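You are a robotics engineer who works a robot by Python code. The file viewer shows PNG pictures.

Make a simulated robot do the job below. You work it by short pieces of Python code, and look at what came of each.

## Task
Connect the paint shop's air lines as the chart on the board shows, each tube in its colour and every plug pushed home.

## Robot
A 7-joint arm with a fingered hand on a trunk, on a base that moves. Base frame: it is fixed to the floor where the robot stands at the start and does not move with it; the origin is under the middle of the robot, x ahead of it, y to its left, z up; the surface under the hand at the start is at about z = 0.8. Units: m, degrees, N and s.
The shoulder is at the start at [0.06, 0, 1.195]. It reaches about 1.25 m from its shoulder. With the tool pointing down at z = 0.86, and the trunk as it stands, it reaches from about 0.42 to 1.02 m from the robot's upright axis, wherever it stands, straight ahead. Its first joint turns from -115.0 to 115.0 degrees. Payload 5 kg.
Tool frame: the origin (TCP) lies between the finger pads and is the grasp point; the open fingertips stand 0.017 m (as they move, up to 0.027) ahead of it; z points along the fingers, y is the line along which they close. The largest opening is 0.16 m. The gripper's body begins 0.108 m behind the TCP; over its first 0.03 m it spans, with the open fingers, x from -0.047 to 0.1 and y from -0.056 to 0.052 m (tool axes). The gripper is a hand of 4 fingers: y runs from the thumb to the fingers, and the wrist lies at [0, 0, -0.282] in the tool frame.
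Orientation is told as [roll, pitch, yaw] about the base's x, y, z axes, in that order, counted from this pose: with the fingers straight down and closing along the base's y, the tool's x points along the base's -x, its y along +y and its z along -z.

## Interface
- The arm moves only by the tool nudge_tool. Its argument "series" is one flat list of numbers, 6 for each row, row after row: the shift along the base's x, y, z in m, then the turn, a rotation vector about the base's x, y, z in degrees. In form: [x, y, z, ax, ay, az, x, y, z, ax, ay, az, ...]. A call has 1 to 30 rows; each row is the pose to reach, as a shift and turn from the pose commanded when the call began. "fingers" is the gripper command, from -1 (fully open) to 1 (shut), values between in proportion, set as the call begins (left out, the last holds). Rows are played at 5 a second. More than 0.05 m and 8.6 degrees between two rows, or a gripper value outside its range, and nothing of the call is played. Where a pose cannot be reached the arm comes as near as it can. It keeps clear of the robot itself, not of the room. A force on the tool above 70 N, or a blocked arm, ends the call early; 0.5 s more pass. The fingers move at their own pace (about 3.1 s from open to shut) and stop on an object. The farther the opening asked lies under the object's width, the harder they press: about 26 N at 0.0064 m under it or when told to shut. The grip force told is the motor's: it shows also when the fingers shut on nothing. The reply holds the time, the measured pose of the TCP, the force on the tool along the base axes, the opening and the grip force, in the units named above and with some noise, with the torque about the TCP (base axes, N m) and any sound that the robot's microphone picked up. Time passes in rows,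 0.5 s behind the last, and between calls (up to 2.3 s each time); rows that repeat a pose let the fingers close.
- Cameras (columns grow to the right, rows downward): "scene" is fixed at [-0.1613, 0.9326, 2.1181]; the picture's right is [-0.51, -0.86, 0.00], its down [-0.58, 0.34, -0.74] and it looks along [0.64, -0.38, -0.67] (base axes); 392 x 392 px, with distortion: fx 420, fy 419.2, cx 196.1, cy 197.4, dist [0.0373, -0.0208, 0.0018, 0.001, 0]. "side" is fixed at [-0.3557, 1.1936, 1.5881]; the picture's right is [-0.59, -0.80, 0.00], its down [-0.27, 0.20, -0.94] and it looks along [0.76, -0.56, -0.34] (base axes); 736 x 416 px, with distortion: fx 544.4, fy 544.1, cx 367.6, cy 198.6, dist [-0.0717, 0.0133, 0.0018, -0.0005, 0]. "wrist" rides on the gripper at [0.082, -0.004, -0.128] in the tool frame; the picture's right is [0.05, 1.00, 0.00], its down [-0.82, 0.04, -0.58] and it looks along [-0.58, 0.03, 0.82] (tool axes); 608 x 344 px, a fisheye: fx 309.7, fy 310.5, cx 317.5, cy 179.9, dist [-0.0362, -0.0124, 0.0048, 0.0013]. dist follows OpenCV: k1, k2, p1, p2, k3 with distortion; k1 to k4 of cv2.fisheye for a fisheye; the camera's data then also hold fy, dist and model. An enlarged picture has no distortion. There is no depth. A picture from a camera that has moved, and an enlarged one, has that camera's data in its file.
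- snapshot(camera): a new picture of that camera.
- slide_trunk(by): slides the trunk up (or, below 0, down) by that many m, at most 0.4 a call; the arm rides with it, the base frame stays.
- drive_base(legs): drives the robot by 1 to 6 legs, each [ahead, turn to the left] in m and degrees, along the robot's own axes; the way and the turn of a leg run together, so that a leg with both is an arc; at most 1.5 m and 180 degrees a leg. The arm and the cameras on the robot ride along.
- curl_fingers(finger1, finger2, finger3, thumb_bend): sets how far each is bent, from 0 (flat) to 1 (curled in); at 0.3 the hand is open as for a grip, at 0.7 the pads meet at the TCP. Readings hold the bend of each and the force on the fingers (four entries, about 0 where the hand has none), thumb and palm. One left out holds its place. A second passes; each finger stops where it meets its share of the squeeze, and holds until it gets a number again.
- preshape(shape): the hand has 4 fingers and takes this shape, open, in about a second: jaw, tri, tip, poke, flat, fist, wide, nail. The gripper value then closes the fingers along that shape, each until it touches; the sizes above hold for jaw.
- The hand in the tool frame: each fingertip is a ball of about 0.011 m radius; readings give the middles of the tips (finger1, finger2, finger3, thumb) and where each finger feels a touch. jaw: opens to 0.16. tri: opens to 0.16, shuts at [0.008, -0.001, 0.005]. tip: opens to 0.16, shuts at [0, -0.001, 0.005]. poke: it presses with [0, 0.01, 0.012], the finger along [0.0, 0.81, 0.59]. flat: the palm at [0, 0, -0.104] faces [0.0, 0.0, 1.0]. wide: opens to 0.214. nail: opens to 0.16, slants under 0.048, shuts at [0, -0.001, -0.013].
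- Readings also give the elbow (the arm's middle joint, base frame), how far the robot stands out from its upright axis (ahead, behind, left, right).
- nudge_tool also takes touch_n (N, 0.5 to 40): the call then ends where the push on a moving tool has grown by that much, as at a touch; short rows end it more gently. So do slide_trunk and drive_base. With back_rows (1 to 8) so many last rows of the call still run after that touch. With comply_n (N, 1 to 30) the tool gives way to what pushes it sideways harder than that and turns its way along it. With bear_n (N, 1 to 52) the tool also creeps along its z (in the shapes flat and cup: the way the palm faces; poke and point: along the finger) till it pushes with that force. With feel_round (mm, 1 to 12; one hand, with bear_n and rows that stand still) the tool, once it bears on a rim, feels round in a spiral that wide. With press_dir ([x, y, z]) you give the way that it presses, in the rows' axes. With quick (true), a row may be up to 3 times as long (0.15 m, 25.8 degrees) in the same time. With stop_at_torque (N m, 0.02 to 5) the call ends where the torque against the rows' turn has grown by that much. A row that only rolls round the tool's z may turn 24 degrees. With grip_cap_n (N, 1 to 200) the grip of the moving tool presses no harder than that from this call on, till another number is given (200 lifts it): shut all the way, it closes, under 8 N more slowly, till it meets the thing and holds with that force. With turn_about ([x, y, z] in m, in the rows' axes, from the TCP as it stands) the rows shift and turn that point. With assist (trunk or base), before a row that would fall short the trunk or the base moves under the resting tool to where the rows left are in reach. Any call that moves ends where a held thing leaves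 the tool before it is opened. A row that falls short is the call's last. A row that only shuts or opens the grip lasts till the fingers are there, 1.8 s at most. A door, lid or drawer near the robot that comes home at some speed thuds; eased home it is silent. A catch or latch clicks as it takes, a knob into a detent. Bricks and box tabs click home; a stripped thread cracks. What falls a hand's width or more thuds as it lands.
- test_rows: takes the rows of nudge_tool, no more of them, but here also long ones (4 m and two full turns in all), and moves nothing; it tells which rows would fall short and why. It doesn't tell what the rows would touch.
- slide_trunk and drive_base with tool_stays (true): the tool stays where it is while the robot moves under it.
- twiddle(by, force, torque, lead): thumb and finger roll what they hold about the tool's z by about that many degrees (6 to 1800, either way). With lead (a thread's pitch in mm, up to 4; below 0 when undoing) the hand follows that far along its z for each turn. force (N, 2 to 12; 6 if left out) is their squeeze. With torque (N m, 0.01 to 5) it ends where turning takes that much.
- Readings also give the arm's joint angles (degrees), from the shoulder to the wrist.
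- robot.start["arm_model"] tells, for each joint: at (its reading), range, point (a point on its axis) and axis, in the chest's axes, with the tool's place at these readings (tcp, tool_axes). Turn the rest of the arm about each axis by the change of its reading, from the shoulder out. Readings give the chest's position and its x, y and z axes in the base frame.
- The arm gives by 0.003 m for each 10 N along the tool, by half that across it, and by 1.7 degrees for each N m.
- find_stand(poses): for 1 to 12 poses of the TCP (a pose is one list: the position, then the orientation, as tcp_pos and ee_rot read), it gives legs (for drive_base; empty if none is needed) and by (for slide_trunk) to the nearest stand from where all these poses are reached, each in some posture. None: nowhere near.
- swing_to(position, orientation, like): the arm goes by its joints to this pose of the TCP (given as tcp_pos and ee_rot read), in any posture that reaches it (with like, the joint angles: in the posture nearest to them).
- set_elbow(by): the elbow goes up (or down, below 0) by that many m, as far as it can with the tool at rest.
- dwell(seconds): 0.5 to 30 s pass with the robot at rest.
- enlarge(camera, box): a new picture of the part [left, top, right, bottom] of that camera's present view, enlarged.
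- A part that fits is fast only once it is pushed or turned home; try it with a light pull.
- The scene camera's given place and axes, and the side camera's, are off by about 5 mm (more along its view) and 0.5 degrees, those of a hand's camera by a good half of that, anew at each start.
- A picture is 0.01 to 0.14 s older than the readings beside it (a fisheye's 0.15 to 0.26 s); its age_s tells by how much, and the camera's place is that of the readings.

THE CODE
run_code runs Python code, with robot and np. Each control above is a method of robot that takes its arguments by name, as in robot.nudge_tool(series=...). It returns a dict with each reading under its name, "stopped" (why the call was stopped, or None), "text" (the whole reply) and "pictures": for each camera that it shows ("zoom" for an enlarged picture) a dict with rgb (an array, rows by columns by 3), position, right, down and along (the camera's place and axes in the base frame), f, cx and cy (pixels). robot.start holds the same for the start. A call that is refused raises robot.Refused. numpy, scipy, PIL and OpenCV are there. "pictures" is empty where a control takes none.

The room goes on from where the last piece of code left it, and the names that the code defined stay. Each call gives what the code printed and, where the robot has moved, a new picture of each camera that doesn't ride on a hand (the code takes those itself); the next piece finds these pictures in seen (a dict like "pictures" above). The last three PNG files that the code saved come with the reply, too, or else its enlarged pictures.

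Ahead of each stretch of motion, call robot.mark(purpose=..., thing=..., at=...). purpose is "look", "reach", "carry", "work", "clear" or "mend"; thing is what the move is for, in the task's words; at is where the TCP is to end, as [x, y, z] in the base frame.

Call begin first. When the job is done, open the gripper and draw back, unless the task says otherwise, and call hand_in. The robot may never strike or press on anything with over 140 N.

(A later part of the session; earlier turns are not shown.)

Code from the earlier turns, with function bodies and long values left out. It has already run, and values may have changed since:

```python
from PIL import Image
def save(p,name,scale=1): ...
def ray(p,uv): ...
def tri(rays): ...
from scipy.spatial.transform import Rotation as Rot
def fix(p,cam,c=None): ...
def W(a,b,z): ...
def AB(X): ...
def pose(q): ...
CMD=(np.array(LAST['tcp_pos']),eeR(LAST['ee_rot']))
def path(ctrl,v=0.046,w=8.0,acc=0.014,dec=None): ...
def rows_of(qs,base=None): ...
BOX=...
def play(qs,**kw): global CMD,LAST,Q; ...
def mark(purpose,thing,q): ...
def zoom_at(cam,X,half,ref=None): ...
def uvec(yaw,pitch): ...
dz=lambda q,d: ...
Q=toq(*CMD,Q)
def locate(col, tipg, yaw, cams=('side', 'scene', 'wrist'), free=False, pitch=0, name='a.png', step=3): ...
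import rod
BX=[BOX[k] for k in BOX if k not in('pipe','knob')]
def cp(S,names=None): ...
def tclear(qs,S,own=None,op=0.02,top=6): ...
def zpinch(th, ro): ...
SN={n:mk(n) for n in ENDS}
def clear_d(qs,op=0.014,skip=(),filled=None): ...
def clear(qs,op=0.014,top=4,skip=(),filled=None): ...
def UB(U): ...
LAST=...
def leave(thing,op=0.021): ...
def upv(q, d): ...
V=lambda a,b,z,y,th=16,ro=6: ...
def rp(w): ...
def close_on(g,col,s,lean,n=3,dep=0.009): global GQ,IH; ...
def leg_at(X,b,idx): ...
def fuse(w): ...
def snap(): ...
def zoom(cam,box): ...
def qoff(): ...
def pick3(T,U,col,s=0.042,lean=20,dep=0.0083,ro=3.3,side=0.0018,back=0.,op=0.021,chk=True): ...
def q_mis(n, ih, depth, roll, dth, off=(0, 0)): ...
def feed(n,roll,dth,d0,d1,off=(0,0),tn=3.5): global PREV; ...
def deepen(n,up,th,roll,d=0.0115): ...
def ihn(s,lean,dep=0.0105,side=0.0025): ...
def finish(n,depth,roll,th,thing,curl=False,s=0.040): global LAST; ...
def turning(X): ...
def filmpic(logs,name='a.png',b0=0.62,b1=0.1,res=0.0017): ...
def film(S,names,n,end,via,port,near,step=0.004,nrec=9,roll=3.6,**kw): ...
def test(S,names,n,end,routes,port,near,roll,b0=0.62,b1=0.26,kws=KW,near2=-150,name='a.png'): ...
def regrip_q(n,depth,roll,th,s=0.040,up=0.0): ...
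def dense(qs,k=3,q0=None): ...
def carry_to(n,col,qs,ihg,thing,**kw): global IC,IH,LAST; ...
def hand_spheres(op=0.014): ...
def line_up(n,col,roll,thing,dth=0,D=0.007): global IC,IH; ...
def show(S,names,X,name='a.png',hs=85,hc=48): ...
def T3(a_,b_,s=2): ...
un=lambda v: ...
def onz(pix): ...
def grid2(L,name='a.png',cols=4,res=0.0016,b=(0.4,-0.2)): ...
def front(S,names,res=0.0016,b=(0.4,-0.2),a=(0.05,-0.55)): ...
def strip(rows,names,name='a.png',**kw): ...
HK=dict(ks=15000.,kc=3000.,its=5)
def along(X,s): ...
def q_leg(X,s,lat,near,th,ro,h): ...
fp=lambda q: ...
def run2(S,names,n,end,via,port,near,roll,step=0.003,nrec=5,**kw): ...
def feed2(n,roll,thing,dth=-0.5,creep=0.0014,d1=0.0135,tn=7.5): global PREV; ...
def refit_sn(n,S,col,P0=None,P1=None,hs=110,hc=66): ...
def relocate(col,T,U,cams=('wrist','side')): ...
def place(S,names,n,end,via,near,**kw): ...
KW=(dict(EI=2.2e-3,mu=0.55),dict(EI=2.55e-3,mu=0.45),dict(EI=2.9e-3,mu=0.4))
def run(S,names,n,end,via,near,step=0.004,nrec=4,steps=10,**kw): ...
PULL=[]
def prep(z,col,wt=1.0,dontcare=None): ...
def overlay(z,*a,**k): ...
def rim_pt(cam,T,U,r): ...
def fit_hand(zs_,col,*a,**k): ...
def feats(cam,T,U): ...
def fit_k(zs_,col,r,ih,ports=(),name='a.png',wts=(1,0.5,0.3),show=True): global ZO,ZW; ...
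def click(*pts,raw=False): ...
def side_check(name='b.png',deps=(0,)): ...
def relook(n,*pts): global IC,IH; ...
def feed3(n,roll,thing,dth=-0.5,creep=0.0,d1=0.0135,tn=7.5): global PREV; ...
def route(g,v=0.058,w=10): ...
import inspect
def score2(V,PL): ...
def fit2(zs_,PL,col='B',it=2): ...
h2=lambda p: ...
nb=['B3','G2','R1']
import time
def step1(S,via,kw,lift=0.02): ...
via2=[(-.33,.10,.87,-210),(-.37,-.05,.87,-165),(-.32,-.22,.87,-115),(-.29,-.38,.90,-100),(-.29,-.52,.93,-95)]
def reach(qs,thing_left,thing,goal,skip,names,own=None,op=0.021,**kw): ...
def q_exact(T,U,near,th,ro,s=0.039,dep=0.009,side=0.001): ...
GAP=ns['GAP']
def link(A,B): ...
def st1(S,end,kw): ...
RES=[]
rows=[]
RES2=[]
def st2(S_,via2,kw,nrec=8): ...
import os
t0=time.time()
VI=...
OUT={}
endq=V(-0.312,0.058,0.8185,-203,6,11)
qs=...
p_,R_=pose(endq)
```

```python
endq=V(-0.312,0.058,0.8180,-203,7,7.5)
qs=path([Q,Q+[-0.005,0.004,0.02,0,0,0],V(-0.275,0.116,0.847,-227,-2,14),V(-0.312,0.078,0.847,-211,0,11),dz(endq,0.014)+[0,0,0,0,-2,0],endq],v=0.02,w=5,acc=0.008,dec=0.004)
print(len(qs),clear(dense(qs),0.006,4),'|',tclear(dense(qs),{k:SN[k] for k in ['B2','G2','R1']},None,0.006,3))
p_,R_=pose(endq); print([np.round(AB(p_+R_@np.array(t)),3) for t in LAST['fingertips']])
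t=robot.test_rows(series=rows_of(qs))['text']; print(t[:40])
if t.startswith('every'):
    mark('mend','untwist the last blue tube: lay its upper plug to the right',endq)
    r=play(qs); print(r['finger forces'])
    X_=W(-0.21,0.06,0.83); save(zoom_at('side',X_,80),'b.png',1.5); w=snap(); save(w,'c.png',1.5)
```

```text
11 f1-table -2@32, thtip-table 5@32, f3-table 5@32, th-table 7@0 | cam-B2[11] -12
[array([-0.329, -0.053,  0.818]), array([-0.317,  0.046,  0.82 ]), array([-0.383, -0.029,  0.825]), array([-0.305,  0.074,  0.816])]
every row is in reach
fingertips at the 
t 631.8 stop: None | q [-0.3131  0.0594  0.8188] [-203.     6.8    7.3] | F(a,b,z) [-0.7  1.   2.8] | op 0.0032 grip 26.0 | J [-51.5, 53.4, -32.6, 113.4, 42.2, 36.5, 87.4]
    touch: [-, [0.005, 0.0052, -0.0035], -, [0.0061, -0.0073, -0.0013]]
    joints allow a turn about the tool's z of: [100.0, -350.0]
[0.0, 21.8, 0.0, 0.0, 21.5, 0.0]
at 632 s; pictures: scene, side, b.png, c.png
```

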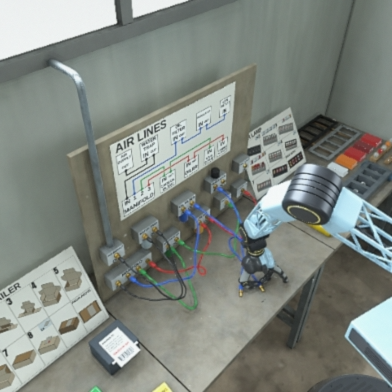

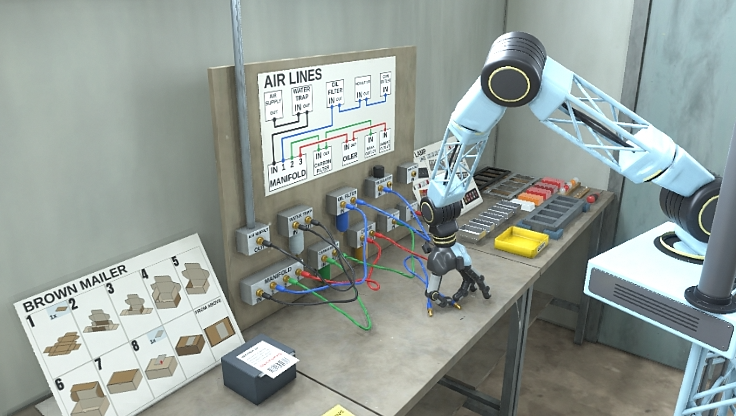

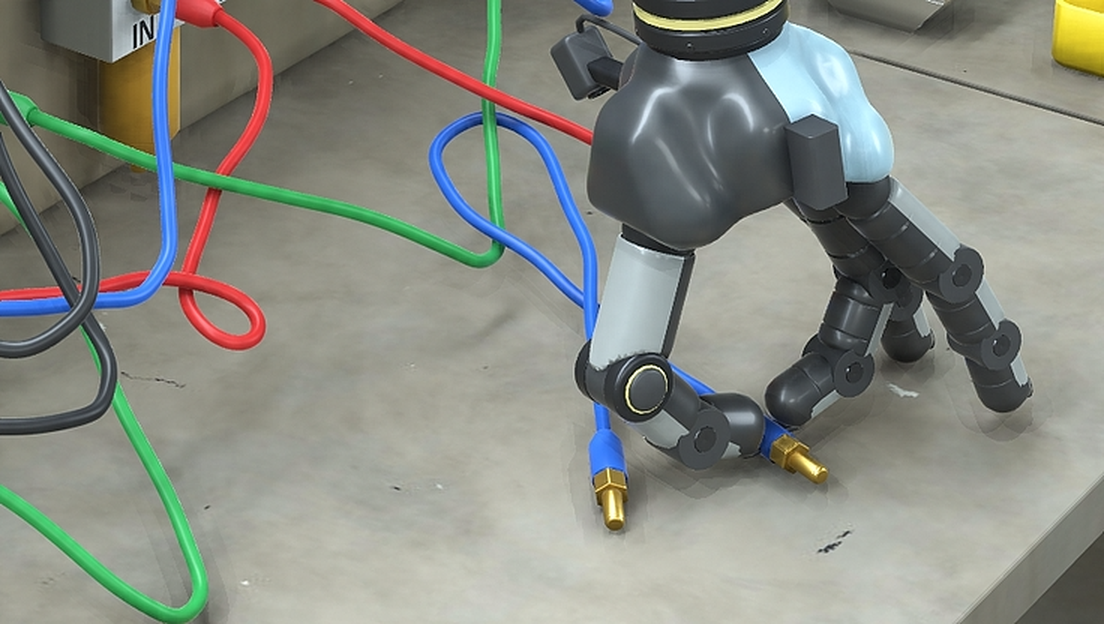

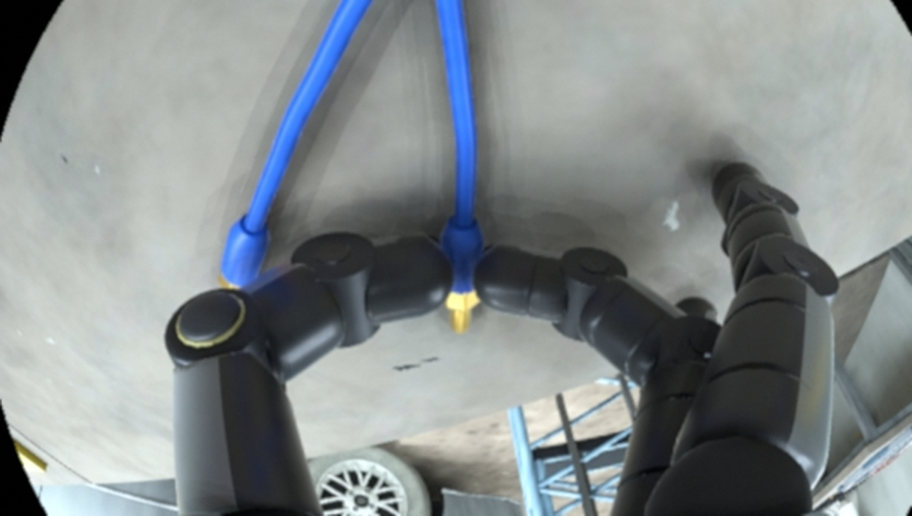

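```python
zs=zoom_at('side',X_,80); fs=fix(zs,'side')
def onz_side(pix,z,f=None):
    o,d=ray(f or fs,pix); return AB(o+d*(z-o[2])/d[2])
tg=onz_side((615/1.5,520/1.5),0.804); print(tg)
Ty,Uy,Hy=locate('B',tg,133,cams=('side','scene','wrist'),free=True,pitch=-14)
```

```text
[-0.295   0.1463  0.804 ]
B tip [-0.2978  0.1502  0.8045] yaw 128.0 pitch -11.7 score 1196
at 632 s; pictures: a.png
```

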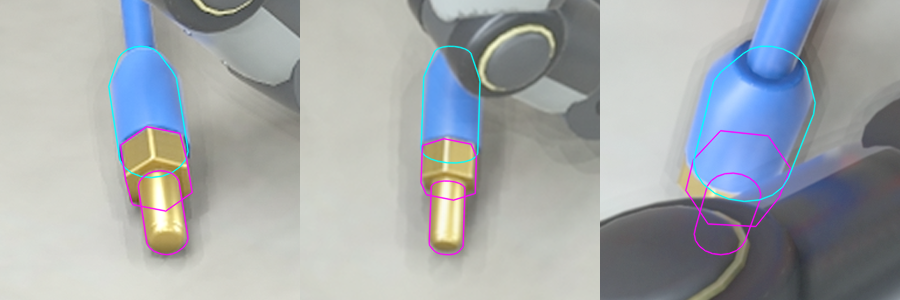

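```python
leave('upper plug of the last blue tube, laid down',0.021)
save(zoom_at('side',X_,80),'b.png',1.5); w=snap(); save(w,'c.png',1.5)
Ty,Uy,Hy=relocate('B',Ty,Uy,cams=('side','scene'))
```

```text
t 634.2 stop: None | q [-0.313   0.059   0.8183] [-203.1    6.8    7.3] | F(a,b,z) [0.1 0.8 0.6] | op 0.0217 grip 0.1 | J [-51.5, 53.4, -32.6, 113.4, 42.3, 36.5, 87.4]
    mean force: [0.09, 0.05, 0.61]
    joints allow a turn about the tool's z of: [100.0, -350.0]
[0.0, 0.0, 0.0, 0.0, 0.0, 0.0]
B tip [-0.3006  0.1464  0.8049] yaw 128.0 pitch -7.4 score 638
at 634 s; pictures: scene, side, b.png, c.png, a.png
```

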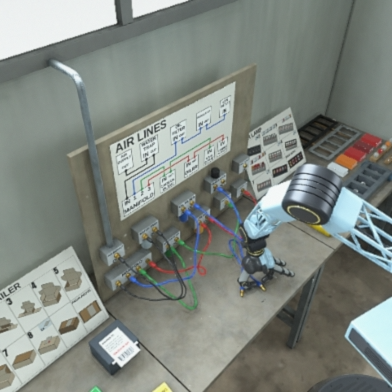

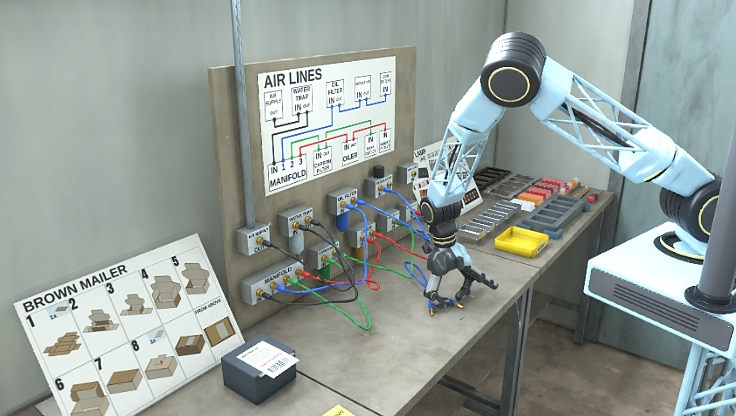

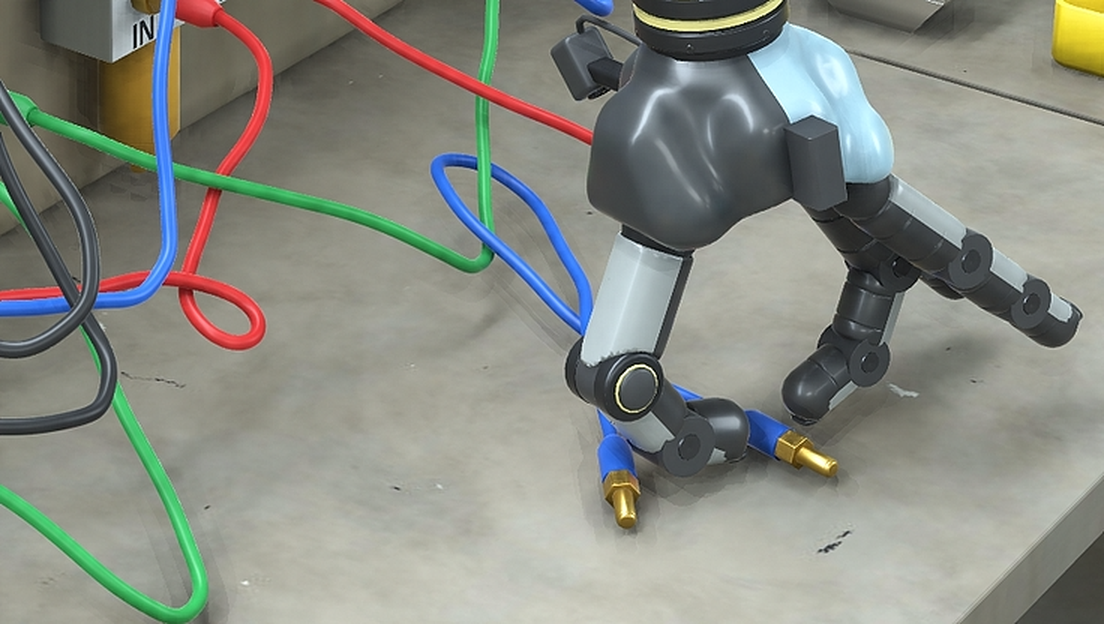

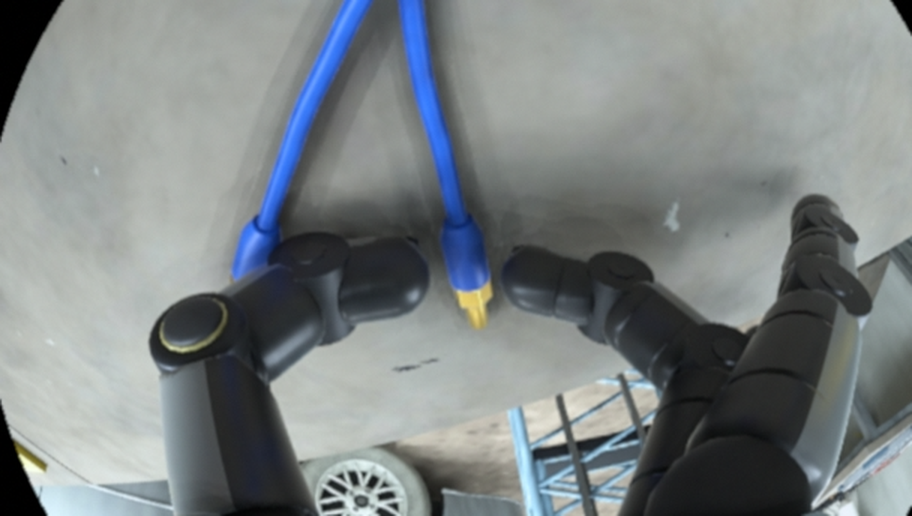

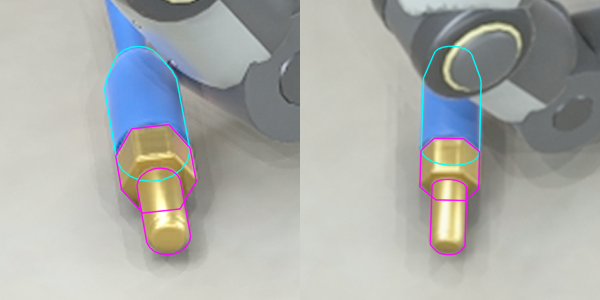

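```python
gy=q_exact(Ty,Uy,-232,10.0,6,s=0.041,dep=0.0083,side=0.0016); hov=upv(gy,0.026)
qs=path([Q,upv(Q,0.026),V(-0.295,0.09,0.852,-220,4,7),hov],v=0.025,w=7,acc=0.01,dec=0.006)
print(gy,len(qs),clear(dense(qs),0.021,3),'|',tclear(dense(qs),{k:SN[k] for k in ['B2','G2','R1']},None,0.021,3),'|',tclear(gy,{k:SN[k] for k in ['B2','G2','R1']},None,0.021,3))
t=robot.test_rows(series=rows_of(qs))['text']; print(t[:40])
if t.startswith('every'):
    mark('reach','lower plug of the last blue tube',gy); r=play(qs)
    Ty,Uy,Hy=relocate('B',Ty,Uy,cams=('wrist','side'))
    save(zoom_at('side',X_,80),'b.png',1.5)
```

```text
[  -0.2768    0.1148    0.8185 -232.8152   10.        6.    ] 8 thtip-table 6@0, th-table 8@0, f2tip-table 11@0 | cam-B2[10] -10, body-B2[12] 3 | 
every row is in reach
fingertips at the 
t 636.2 stop: None | q [-0.2718  0.1126  0.8448] [-233.    10.1    5.9] | F(a,b,z) [-0.6 -0.1  0. ] | op 0.0217 grip 0.1 | J [-53.5, 55.0, -36.5, 106.3, 50.6, 49.1, 113.2]
    joints allow a turn about the tool's z of: [70.0, -360.0]
B tip [-0.3002  0.1464  0.8049] yaw 129.9 pitch -7.3 score 725
at 636 s; pictures: scene, side, a.png, b.png
```

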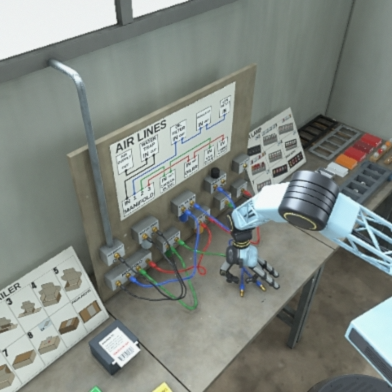

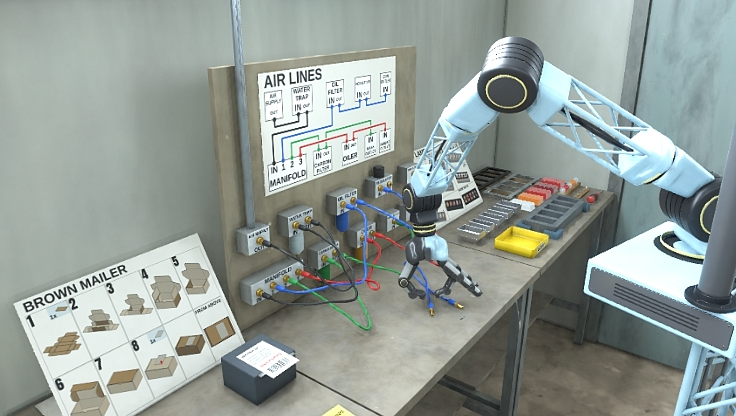

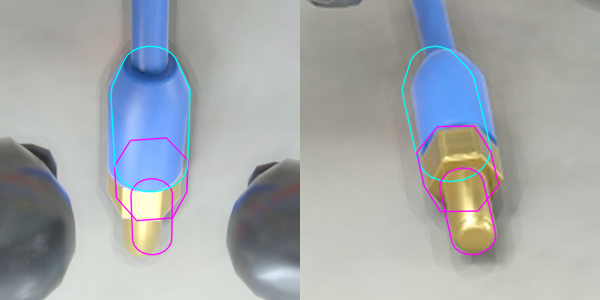

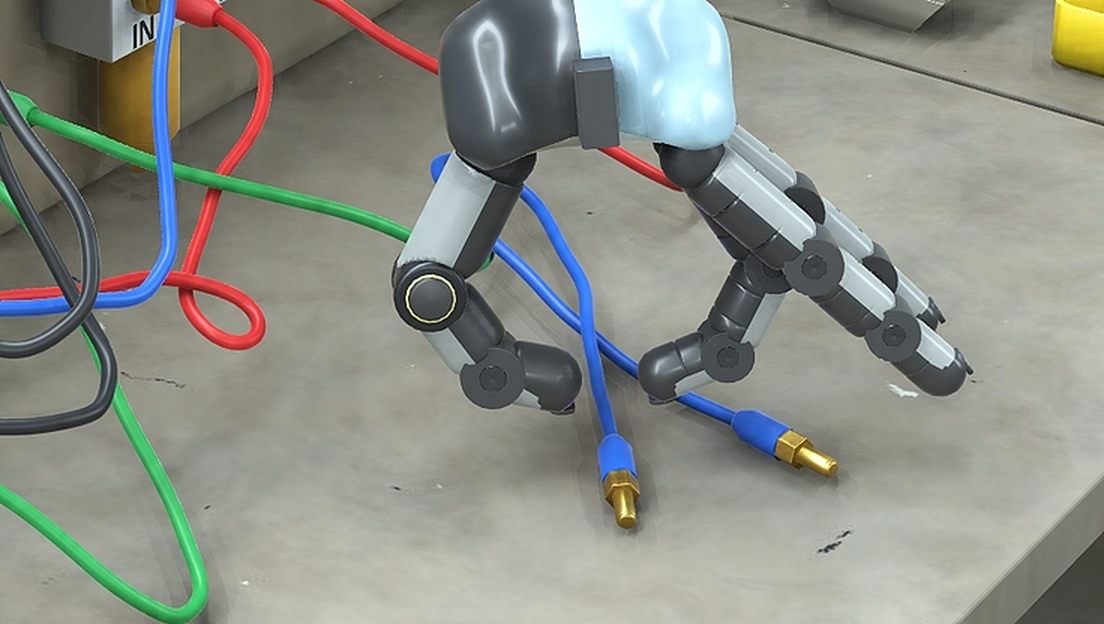

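```python
Uy2=uvec(128.3,-7.3); Ty2=Ty-Uy*0.035+Uy2*0.035-CMD[1][:,1]*0.0005
gy=q_exact(Ty2,Uy2,-232,11.5,5.5,s=0.041,dep=0.0083,side=0.0018)+qoff(); print(gy,zpinch(gy[4],gy[5]))
qs=path([Q,upv(gy,0.010),gy],v=0.009,w=4,acc=0.005,dec=0.002); print(clear(qs,0.021,4))
r=play(qs); print(r['finger forces'])
if not r['stopped'] and max(r['finger forces'])<6: r=close_on(gy,'B',0.041,17,2)
save(zoom_at('side',X_,80),'b.png',1.5)
```

```text
[  -0.2759    0.1151    0.8184 -232.4067   11.5       5.5   ] 0.8141208483454772
thtip-table 5@5, th-table 8@5, f2tip-table 9@5, f1-table 13@5
t 637.9 stop: None | q [-0.2771  0.1156  0.8186] [-232.4   11.5    5.7] | F(a,b,z) [ 0.1 -0.2 -0.1] | op 0.0217 grip 0.1 | J [-51.6, 56.9, -34.1, 105.9, 52.3, 47.9, 111.0]
    joints allow a turn about the tool's z of: [70.0, -360.0]
[0.0, 0.1, 0.1, 0.0, 0.0, 0.0]
t 639.7 stop: None | q [-0.277   0.1156  0.8187] [-232.4   11.5    5.6] | F(a,b,z) [0.7 0.3 0.3] | op 0.0049 grip 10.3 | J [-51.6, 56.9, -34.1, 105.9, 52.3, 47.9, 110.9]
    mean force: [0.16, -0.14, 0.28]
    touch: [-, [-0.0011, 0.0048, -0.0037], -, [-0.0014, -0.008, -0.0017]]
    joints allow a turn about the tool's z of: [70.0, -360.0]
[0.0, 7.3, 0.0, 0.0, 7.3, 0.1] [0.0003, 0.0118, -0.0101] [0.0006, -0.0167, -0.0146]
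in hand: s 42.9 depth 10.5 side 2.5 | lean 15.8 skew 0.4 | score 375 [ 2.1 -2.6 -1.4 -0.5  1.2 80.4]
at 640 s; pictures: scene, side, a.png, b.png
```

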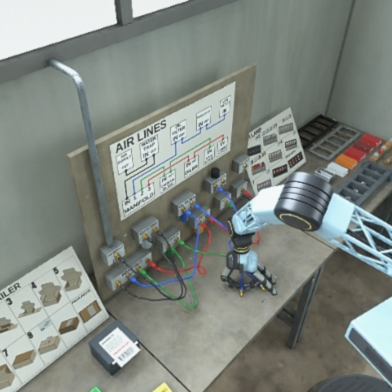

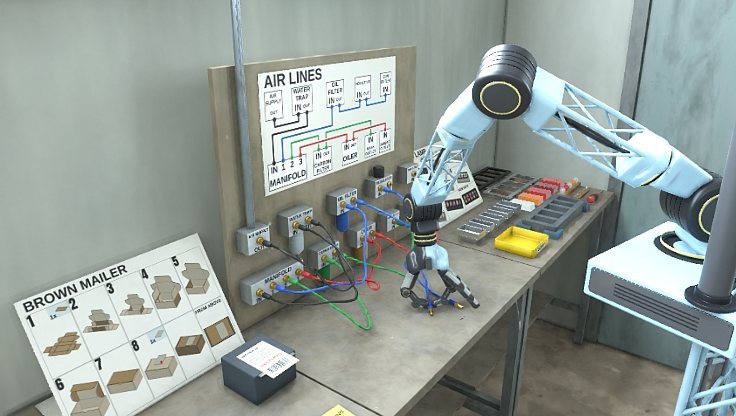

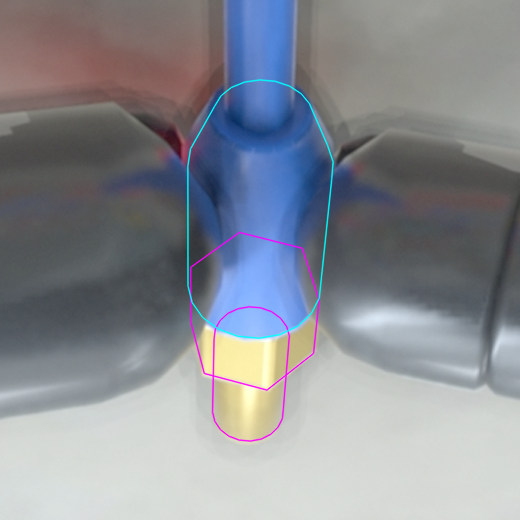

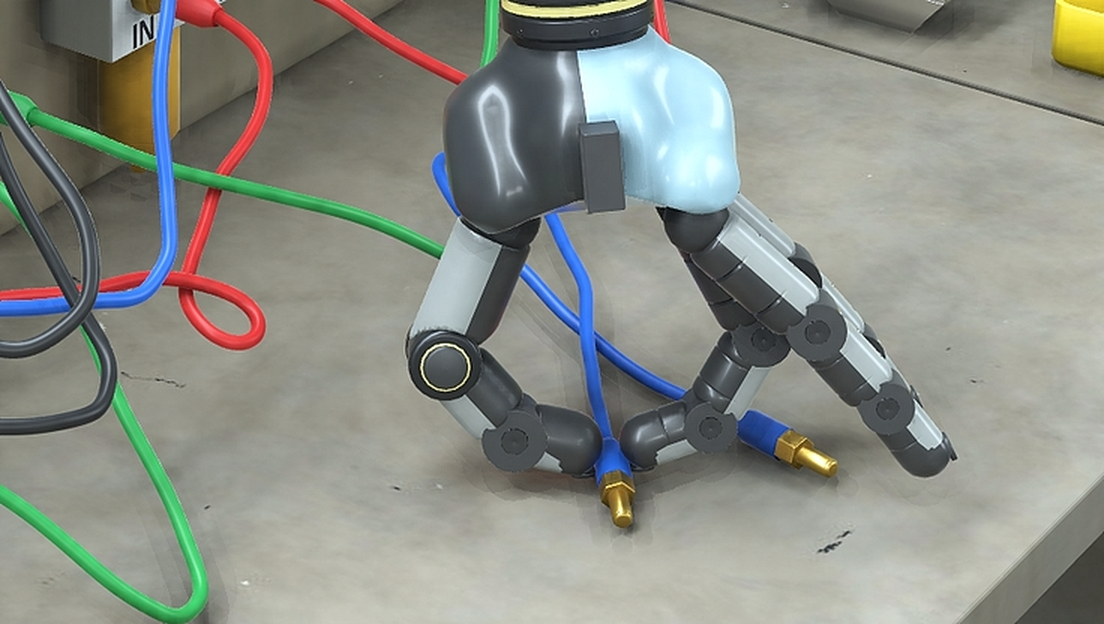

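```python
zr=zoom('side',[400,140,620,290]); zr['cam']='side'; save(zr,'b.png',1.6)
zq=zoom('scene',[240,100,392,252]); zq['cam']='scene'; save(zq,'c.png',2)
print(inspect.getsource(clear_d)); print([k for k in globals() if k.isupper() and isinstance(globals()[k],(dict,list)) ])
```

```text
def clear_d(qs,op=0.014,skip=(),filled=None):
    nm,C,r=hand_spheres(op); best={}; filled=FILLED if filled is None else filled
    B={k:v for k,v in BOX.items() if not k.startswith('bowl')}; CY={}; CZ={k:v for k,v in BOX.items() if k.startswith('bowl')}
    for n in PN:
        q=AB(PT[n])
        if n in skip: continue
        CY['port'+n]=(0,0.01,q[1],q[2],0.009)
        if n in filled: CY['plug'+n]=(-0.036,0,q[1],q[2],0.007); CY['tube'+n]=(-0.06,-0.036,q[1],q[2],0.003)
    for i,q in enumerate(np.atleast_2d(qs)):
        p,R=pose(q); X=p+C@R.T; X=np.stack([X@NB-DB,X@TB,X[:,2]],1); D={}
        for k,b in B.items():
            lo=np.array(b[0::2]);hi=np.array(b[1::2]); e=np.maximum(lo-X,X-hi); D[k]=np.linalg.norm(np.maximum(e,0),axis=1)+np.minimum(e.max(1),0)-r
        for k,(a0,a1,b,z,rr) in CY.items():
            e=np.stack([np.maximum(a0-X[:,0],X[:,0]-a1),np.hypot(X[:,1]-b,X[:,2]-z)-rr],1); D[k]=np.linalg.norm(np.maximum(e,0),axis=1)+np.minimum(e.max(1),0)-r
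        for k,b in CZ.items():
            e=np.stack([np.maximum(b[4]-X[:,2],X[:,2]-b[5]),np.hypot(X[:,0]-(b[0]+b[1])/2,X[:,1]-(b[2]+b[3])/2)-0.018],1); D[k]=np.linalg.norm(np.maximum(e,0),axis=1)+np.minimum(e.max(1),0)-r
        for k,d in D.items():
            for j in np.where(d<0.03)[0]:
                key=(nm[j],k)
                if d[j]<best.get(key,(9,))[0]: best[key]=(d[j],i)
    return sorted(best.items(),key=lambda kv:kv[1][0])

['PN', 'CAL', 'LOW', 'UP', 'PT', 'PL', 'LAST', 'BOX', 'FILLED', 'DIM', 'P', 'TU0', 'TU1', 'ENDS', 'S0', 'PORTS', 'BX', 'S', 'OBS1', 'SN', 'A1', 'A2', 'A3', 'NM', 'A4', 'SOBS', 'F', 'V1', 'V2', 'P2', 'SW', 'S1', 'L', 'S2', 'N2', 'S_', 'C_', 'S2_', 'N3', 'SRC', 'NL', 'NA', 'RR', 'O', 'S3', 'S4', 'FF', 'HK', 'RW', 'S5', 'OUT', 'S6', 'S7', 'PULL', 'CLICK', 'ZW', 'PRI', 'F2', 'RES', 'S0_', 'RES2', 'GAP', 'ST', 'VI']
at 640 s; pictures: b.png, c.png
```

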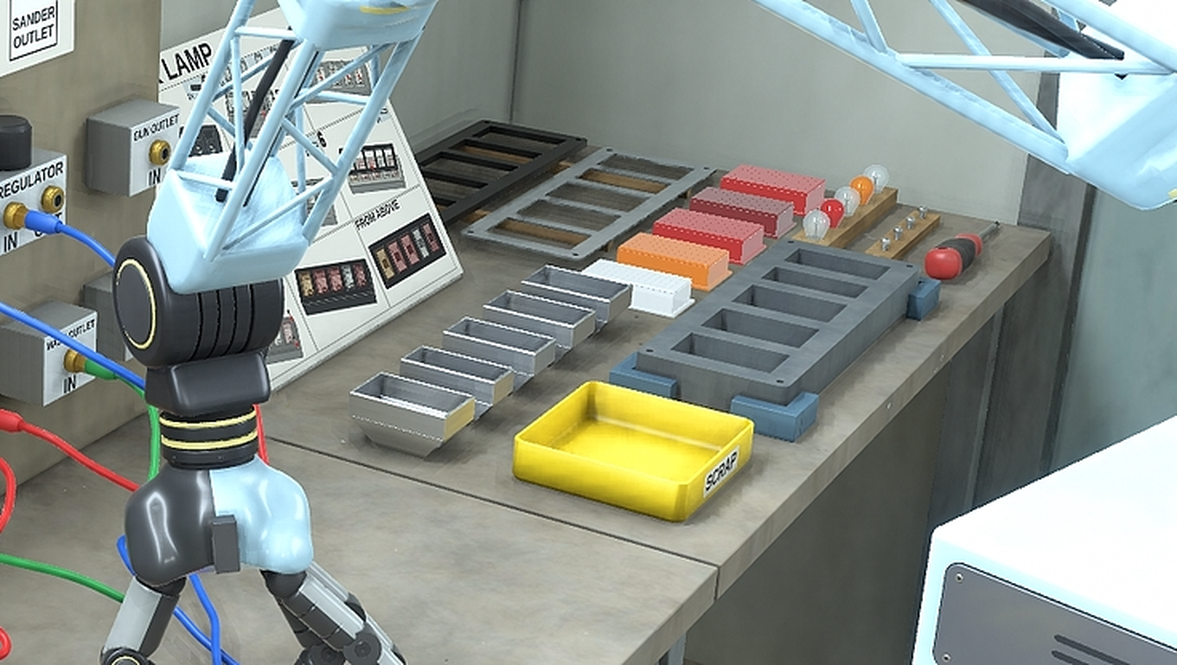

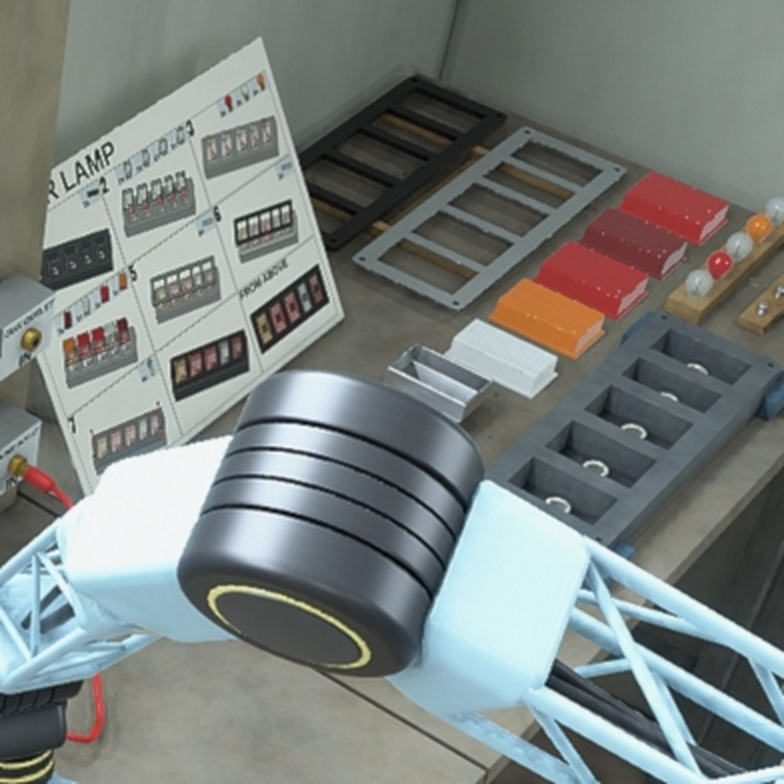

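```python
fr=fix(zr,'side'); o_=lambda p,z:np.round(onz_side((p[0]/1.6,p[1]/1.6),z,fr),3)
print('refl base',o_((372,441),0.8),o_((427,459),0.8),'top',[o_(p,0.835) for p in ((351,392),(385,373),(474,400),(442,422),(522,281),(631,285))])
print('tray',o_((513,478),0.8),o_((688,521),0.8),o_((752,470),0.8),'top',o_((513,440),0.83),o_((688,483),0.83),o_((593,381),0.83))
print('sign',o_((270,392),0.8),o_((464,272),0.8),'seam',o_((268,437),0.8),o_((717,566),0.8),'housing',o_((640,352),0.84),o_((790,388),0.84))
print({k:np.round(v,3).tolist() for k,v in BOX.items()})
fq=fix(zq,'scene'); print('sign corner',np.round(onz_side((344/2,318/2),0.8,fq),3),np.round(onz_side((88/2,494/2),0.8,fq),3))
X,e=tri([ray(fq,(262/2,38/2)),ray(fix(robot.start['pictures']['side'],'side'),(451,137))]); print('sign top',AB(X),e)
```

```text
refl base [-0.127 -0.349  0.8  ] [-0.178 -0.344  0.8  ] top [array([-0.103, -0.353,  0.835]), array([-0.106, -0.406,  0.835]), array([-0.189, -0.399,  0.835]), array([-0.189, -0.343,  0.835]), array([-0.103, -0.677,  0.835]), array([-0.186, -0.727,  0.835])]
tray [-0.247 -0.352  0.8  ] [-0.384 -0.362  0.8  ] [-0.39 -0.48  0.8 ] top [-0.243 -0.356  0.83 ] [-0.381 -0.363  0.83 ] [-0.245 -0.505  0.83 ]
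sign [-0.011 -0.386  0.8  ] [-0.01  -0.756  0.8  ] seam [-0.056 -0.305  0.8  ] [-0.428 -0.303  0.8  ] housing [-0.26  -0.565  0.84 ] [-0.386 -0.565  0.84 ]
{'board': [0.049, 0.08, -0.295, 0.52, 0.8, 1.5], 'table': [-0.432, 0.3, -1.2, 1.2, 0.7, 0.8], 'man': [0.009, 0.05, 0.308, 0.49, 0.886, 0.943], 'pipe': [0.02, 0.05, 0.444, 0.467, 1.07, 1.9], 'knob': [0.014, 0.046, -0.078, -0.045, 1.07, 1.107], 'parcel': [-0.226, -0.08, 0.543, 0.67, 0.8, 0.877], 'tray': [-0.42, -0.24, -0.56, -0.38, 0.8, 0.84], 'bins': [-0.22, -0.1, -0.7, -0.35, 0.8, 0.84], 'blkAS': [0.009, 0.05, 0.419, 0.489, 1.018, 1.077], 'blkWT': [0.009, 0.05, 0.262, 0.356, 1.018, 1.077], 'bowlWT': [0.009, 0.046, 0.291, 0.327, 0.948, 1.018], 'blkOF': [0.009, 0.05, 0.072, 0.166, 1.018, 1.077], 'bowlOF': [0.009, 0.046, 0.101, 0.137, 0.948, 1.018], 'blkRE': [0.009, 0.05, -0.108, -0.014, 1.018, 1.077], 'blkGU': [0.009, 0.05, -0.26, -0.19, 1.018, 1.077], 'blkCF': [0.009, 0.05, 0.157, 0.251, 0.884, 0.943], 'bowlCF': [0.009, 0.046, 0.186, 0.222, 0.814, 0.884], 'blkOL': [0.009, 0.05, -0.018, 0.076, 0.883, 0.942], 'bowlOL': [0.009, 0.046, 0.011, 0.047, 0.813, 0.883], 'blkMA': [0.009, 0.05, -0.151, -0.081, 0.883, 0.942], 'blkSA': [0.009, 0.05, -0.26, -0.19, 0.884, 0.943], 'sign0': [-0.026, 0.2, 0.543, 0.95, 0.8, 0.805], 'sign1': [-0.019, 0.2, 0.543, 0.95, 0.8, 0.815], 'sign2': [-0.012, 0.2, 0.543, 0.95, 0.8, 0.825], 'sign3': [-0.005, 0.2, 0.543, 0.95, 0.8, 0.835], 'sign4': [0.002, 0.2, 0.543, 0.95, 0.8, 0.845], 'sign5': [0.009, 0.2, 0.543, 0.95, 0.8, 0.855], 'sign6': [0.015, 0.2, 0.543, 0.95, 0.8, 0.865], 'sign7': [0.022, 0.2, 0.543, 0.95, 0.8, 0.875], 'sign8': [0.029, 0.2, 0.543, 0.95, 0.8, 0.885], 'sign9': [0.036, 0.2, 0.543, 0.95, 0.8, 0.895], 'sign10': [0.043, 0.2, 0.543, 0.95, 0.8, 0.905], 'sign11': [0.05, 0.2, 0.543, 0.95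, 0.8, 0.915], 'sign12': [0.057, 0.2, 0.543, 0.95, 0.8, 0.925], 'sign13': [0.064, 0.2, 0.543, 0.95, 0.8, 0.935], 'sign14': [0.071, 0.2, 0.543, 0.95, 0.8, 0.945], 'sign15': [0.078, 0.2, 0.543, 0.95, 0.8, 0.955]}
sign corner [-0.014 -0.746  0.8  ] [ 0.008 -0.348  0.8  ]
sign top [ 0.1506 -0.758   1.0518] [0.008490434891208223, 0.008490434891208098]
at 640 s; pictures: none, as the robot has not moved
```

```python
BOX['tray']=(-0.42,-0.24,-0.56,-0.35,0.8,0.835); BOX['bins']=(-0.195,-0.098,-0.75,-0.34,0.8,0.838)
for i in range(26): BOX['signR%d'%i]=(-0.014+0.0065*i,0.3,-0.77,-0.33,0.8,0.81+0.01*i)
Tx,Ux,Hx=locate('B',(-0.35,0.069,0.806),168,cams=('side',),name=None)
def drive(S,names,n,end,Tn,Un,kw,release=False,nst=25):
    S=dict(S); sub=cp(S,names); X=sub[n].X; t0_,r0=(X[0],X[1]) if end==0 else (X[-1],X[-2]); u0=un(t0_-r0); u1=UB(Un)
    y0,y1=np.arctan2(u0[1],u0[0]),np.arctan2(u1[1],u1[0]); dy=(y1-y0+np.pi)%(2*np.pi)-np.pi
    Rz=Rot.from_rotvec([0,0,dy]); um=Rz.apply(u0); rv=(Rot.from_rotvec(np.cross(um,u1))*Rz).as_rotvec()
    tj=[(t0_+(AB(Tn)-t0_)*s,Rot.from_rotvec(rv*s).as_matrix()) for s in np.linspace(0,1,nst)]
    rod.simulate(sub,move=(n,end,tj),steps=8,boxes=BX,**kw)
    if release: del sub[n].pin[end]; rod.simulate(sub,steps=15,boxes=BX,**kw)
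    S.update(sub); return S
KK={**KW[1],**HK}
Sn=drive(RES[2],nb,'B3',1,Ty2,Uy2,KK); Sn=drive(Sn,nb,'B3',0,Tx,Ux,KK,release=True); print(np.round(Sn['B3'].X[[0,1,10,11,20,21]],3),link(Sn['B3'].X,Sn['G2'].X))
show(Sn,['B3','G2','R1'],X_,hs=90,hc=46)
```

```text
B tip [-0.3469  0.066   0.8071] yaw 166.1 pitch 1.2 score 455
[[-0.344  0.061  0.806]
 [-0.295  0.056  0.807]
 [-0.107 -0.024  0.829]
 [-0.12  -0.04   0.818]
 [-0.268  0.108  0.811]
 [-0.299  0.147  0.805]] 1.0
at 640 s; pictures: a.png
```

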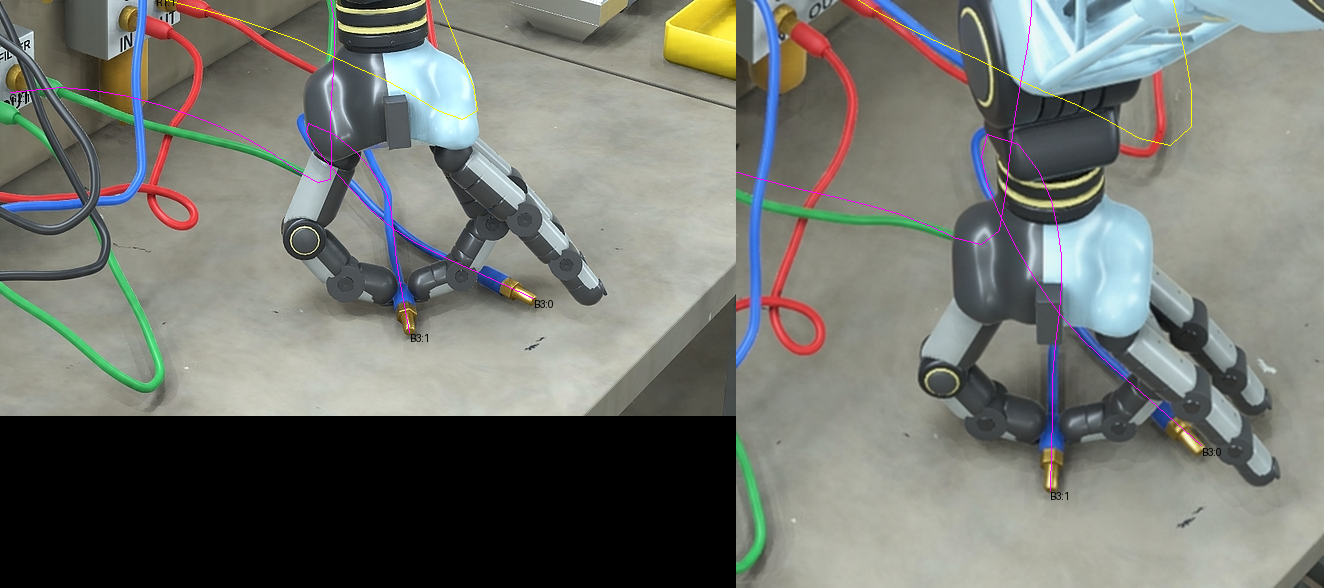

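```python
def boxd(X,b):
    s=np.linspace(0,21,85); Y=np.stack([np.interp(s,np.arange(22),X[:,j]) for j in range(3)],1)
    e=np.maximum(np.array(b[0::2])-Y,Y-np.array(b[1::2])); return np.linalg.norm(np.maximum(e,0),axis=1).min()-0.003
def st3(S_,via,kw,nrec=24,near=-230):
    GAP.clear(); S2_,F,nq=run(S_,nb,'B3',1,via,near,step=0.003,nrec=nrec,steps=10,**kw)
    g=lambda S,k:S[k].X if hasattr(S[k],'X') else S[k]
    lk=[link(g(S,'B3'),g(S,'G2')) for S in F]; fi=next((i for i in range(len(F)) if all(abs(l)<0.5 for l in lk[i:])),-1)
    print(nq,PULL,'gap %.1f'%(min(GAP)*1e3),'free at',fi,np.round(g(F[fi],'B3')[-1],2),'refl %.0f tray %.0f'%tuple(min(boxd(g(S,'B3'),BOX[k]) for S in F)*1e3 for k in('bins','tray')),'end',np.round(S2_['B3'].X[0],3)); return S2_,F
t0=time.time()
head=[(-.295,.09,.855,-215),(-.305,-.04,.845,-185),(-.275,-.15,.84,-160)]
VI={'A':head+[(-.235,-.27,.85,-125),(-.22,-.38,.89,-100),(-.23,-.48,0.96,-90),(-.26,-.53,1.05,-85,3,10)],
    'B':head+[(-.235,-.27,.85,-125),(-.23,-.37,.90,-100),(-.26,-.43,1.0,-85,3,10),(-.31,-.42,1.15,-60,3,20)],
    'C':head+[(-.245,-.27,.85,-130),(-.26,-.38,.88,-110),(-.32,-.48,0.93,-110),(-.38,-.52,1.0,-100)]}
OUT={}
for k in VI: print(k,end=' '); OUT[k]=st3(Sn,VI[k],KK)
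Image.fromarray(np.vstack([np.hstack([front(S,nb,res=0.0028,b=(0.15,-0.55),a=(0.02,-0.45)) for S in F[11::2]]) for _,F in OUT.values()])).save('a.png'); print(time.time()-t0)
```

```text
A 25 [array([0.4, 0.4, 0.4, 0.4, 0.4, 0.5, 0.5, 1.1, 3.1, 6.2, 0.7, 0.6, 0.7, 0.6])] gap -5.5 free at 19 [-0.23 -0.45  0.91] refl -3 tray 1 end [-0.353 -0.215  0.806]
B 26 [array([0.4, 0.4, 0.4, 0.4, 0.5, 0.5, 0.7, 1.5, 4.2, 4. , 4.7, 0.7, 0.7, 0.7])] gap -2.0 free at 19 [-0.26 -0.45  1.  ] refl 53 tray -3 end [-0.316 -0.181  0.806]
C 24 [array([ 0.4,  0.4,  0.4,  0.4,  0.4,  0.5,  0.5,  1.5,  4.3,  2.8, 15. ,  0.7,  0.7,  0.6])] gap -2.4 free at 19 [-0.3  -0.45  0.89] refl 11 tray -3 end [-0.421 -0.18   0.806]
30.98740792274475
at 640 s; pictures: a.png
```

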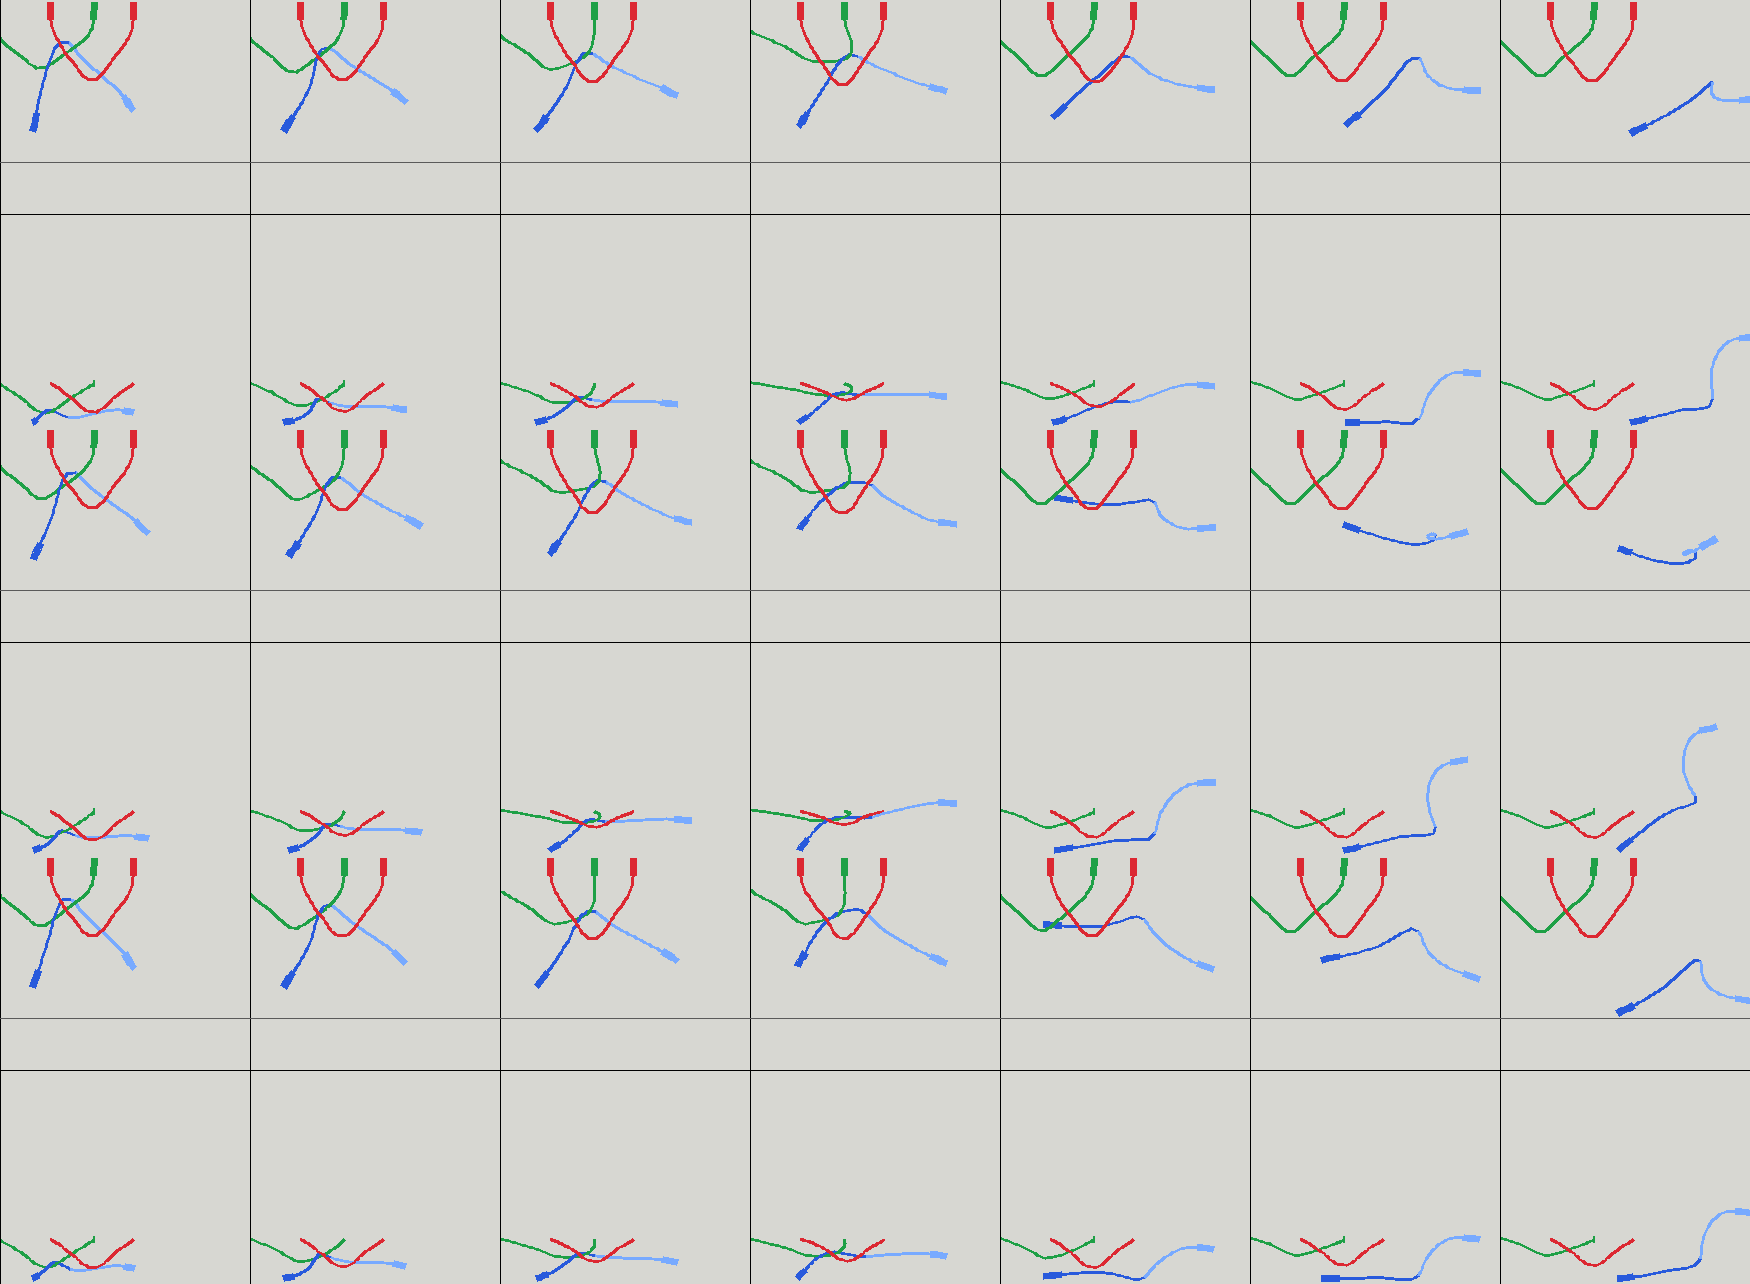

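```python
t0=time.time()
VI.update({'D':head+[(-.23,-.27,.85,-125),(-.21,-.36,.91,-100),(-.225,-.40,1.02,-85,3,15),(-.27,-.38,1.2,-60,3,25)],
 'E':head+[(-.225,-.26,.85,-125),(-.19,-.34,.90,-95),(-.19,-.40,1.0,-85,3,15),(-.23,-.40,1.18,-60,3,25)]})
OUT2={}
for k in 'BDE':
    for nme,kw in (('mt.9',{**KK,'mt':0.9}),('mt.35',{**KK,'mt':0.35})):
        print(k,nme,end=' '); OUT2[k,nme]=st3(Sn,VI[k],kw)
Image.fromarray(np.vstack([np.hstack([front(S,nb,res=0.0028,b=(0.15,-0.55),a=(0.02,-0.45)) for S in OUT2[k,'mt.9'][1][11::2]]) for k in 'BDE'])).save('a.png'); print(time.time()-t0)
```

```text
B mt.9 26 [array([ 0.4,  0.4,  0.4,  0.4,  0.4,  0.6,  0.7,  1.6,  4.7, 13. , 11. ,  2.7, 18. ,  0.7])] gap -3.3 free at 22 [-0.28 -0.46  1.09] refl 53 tray 26 end [-0.369 -0.169  0.806]
B mt.35 26 [array([0.4, 0.4, 0.4, 0.4, 0.5, 0.5, 0.6, 1.5, 3.3, 2.1, 0.7, 0.7, 0.7, 0.7])] gap -3.3 free at 18 [-0.25 -0.44  0.97] refl 20 tray -3 end [-0.333 -0.175  0.806]
D mt.9 26 [array([ 0.4,  0.4,  0.4,  0.4,  0.5,  0.6,  0.7,  1.7,  3.9,  8.2, 13.8,  4.7,  2.9,  3.2])] gap -7.9 free at 23 [-0.25 -0.41  1.21] refl 50 tray 30 end [-0.304 -0.151  0.806]
D mt.35 26 [array([0.4, 0.4, 0.4, 0.4, 0.5, 0.5, 0.6, 1.5, 2.7, 1.3, 0.7, 0.7, 0.7, 0.7])] gap -1.4 free at 18 [-0.22 -0.42  0.99] refl 17 tray 22 end [-0.366 -0.195  0.806]
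E mt.9 26 [array([ 0.4,  0.4,  0.4,  0.4,  0.5,  0.6,  0.7,  1.1,  2.7,  5.9, 12. , 20.2, 12.5,  0.8])] gap -4.2 free at 23 [-0.21 -0.43  1.19] refl 38 tray 35 end [-0.311 -0.179  0.806]
E mt.35 26 [array([0.4, 0.4, 0.4, 0.4, 0.5, 0.5, 0.6, 1. , 2.2, 2. , 0.7, 0.7, 0.7, 0.7])] gap -1.4 free at 19 [-0.19 -0.43  1.02] refl 11 tray 33 end [-0.283 -0.181  0.806]
64.75796842575073
at 640 s; pictures: a.png
```

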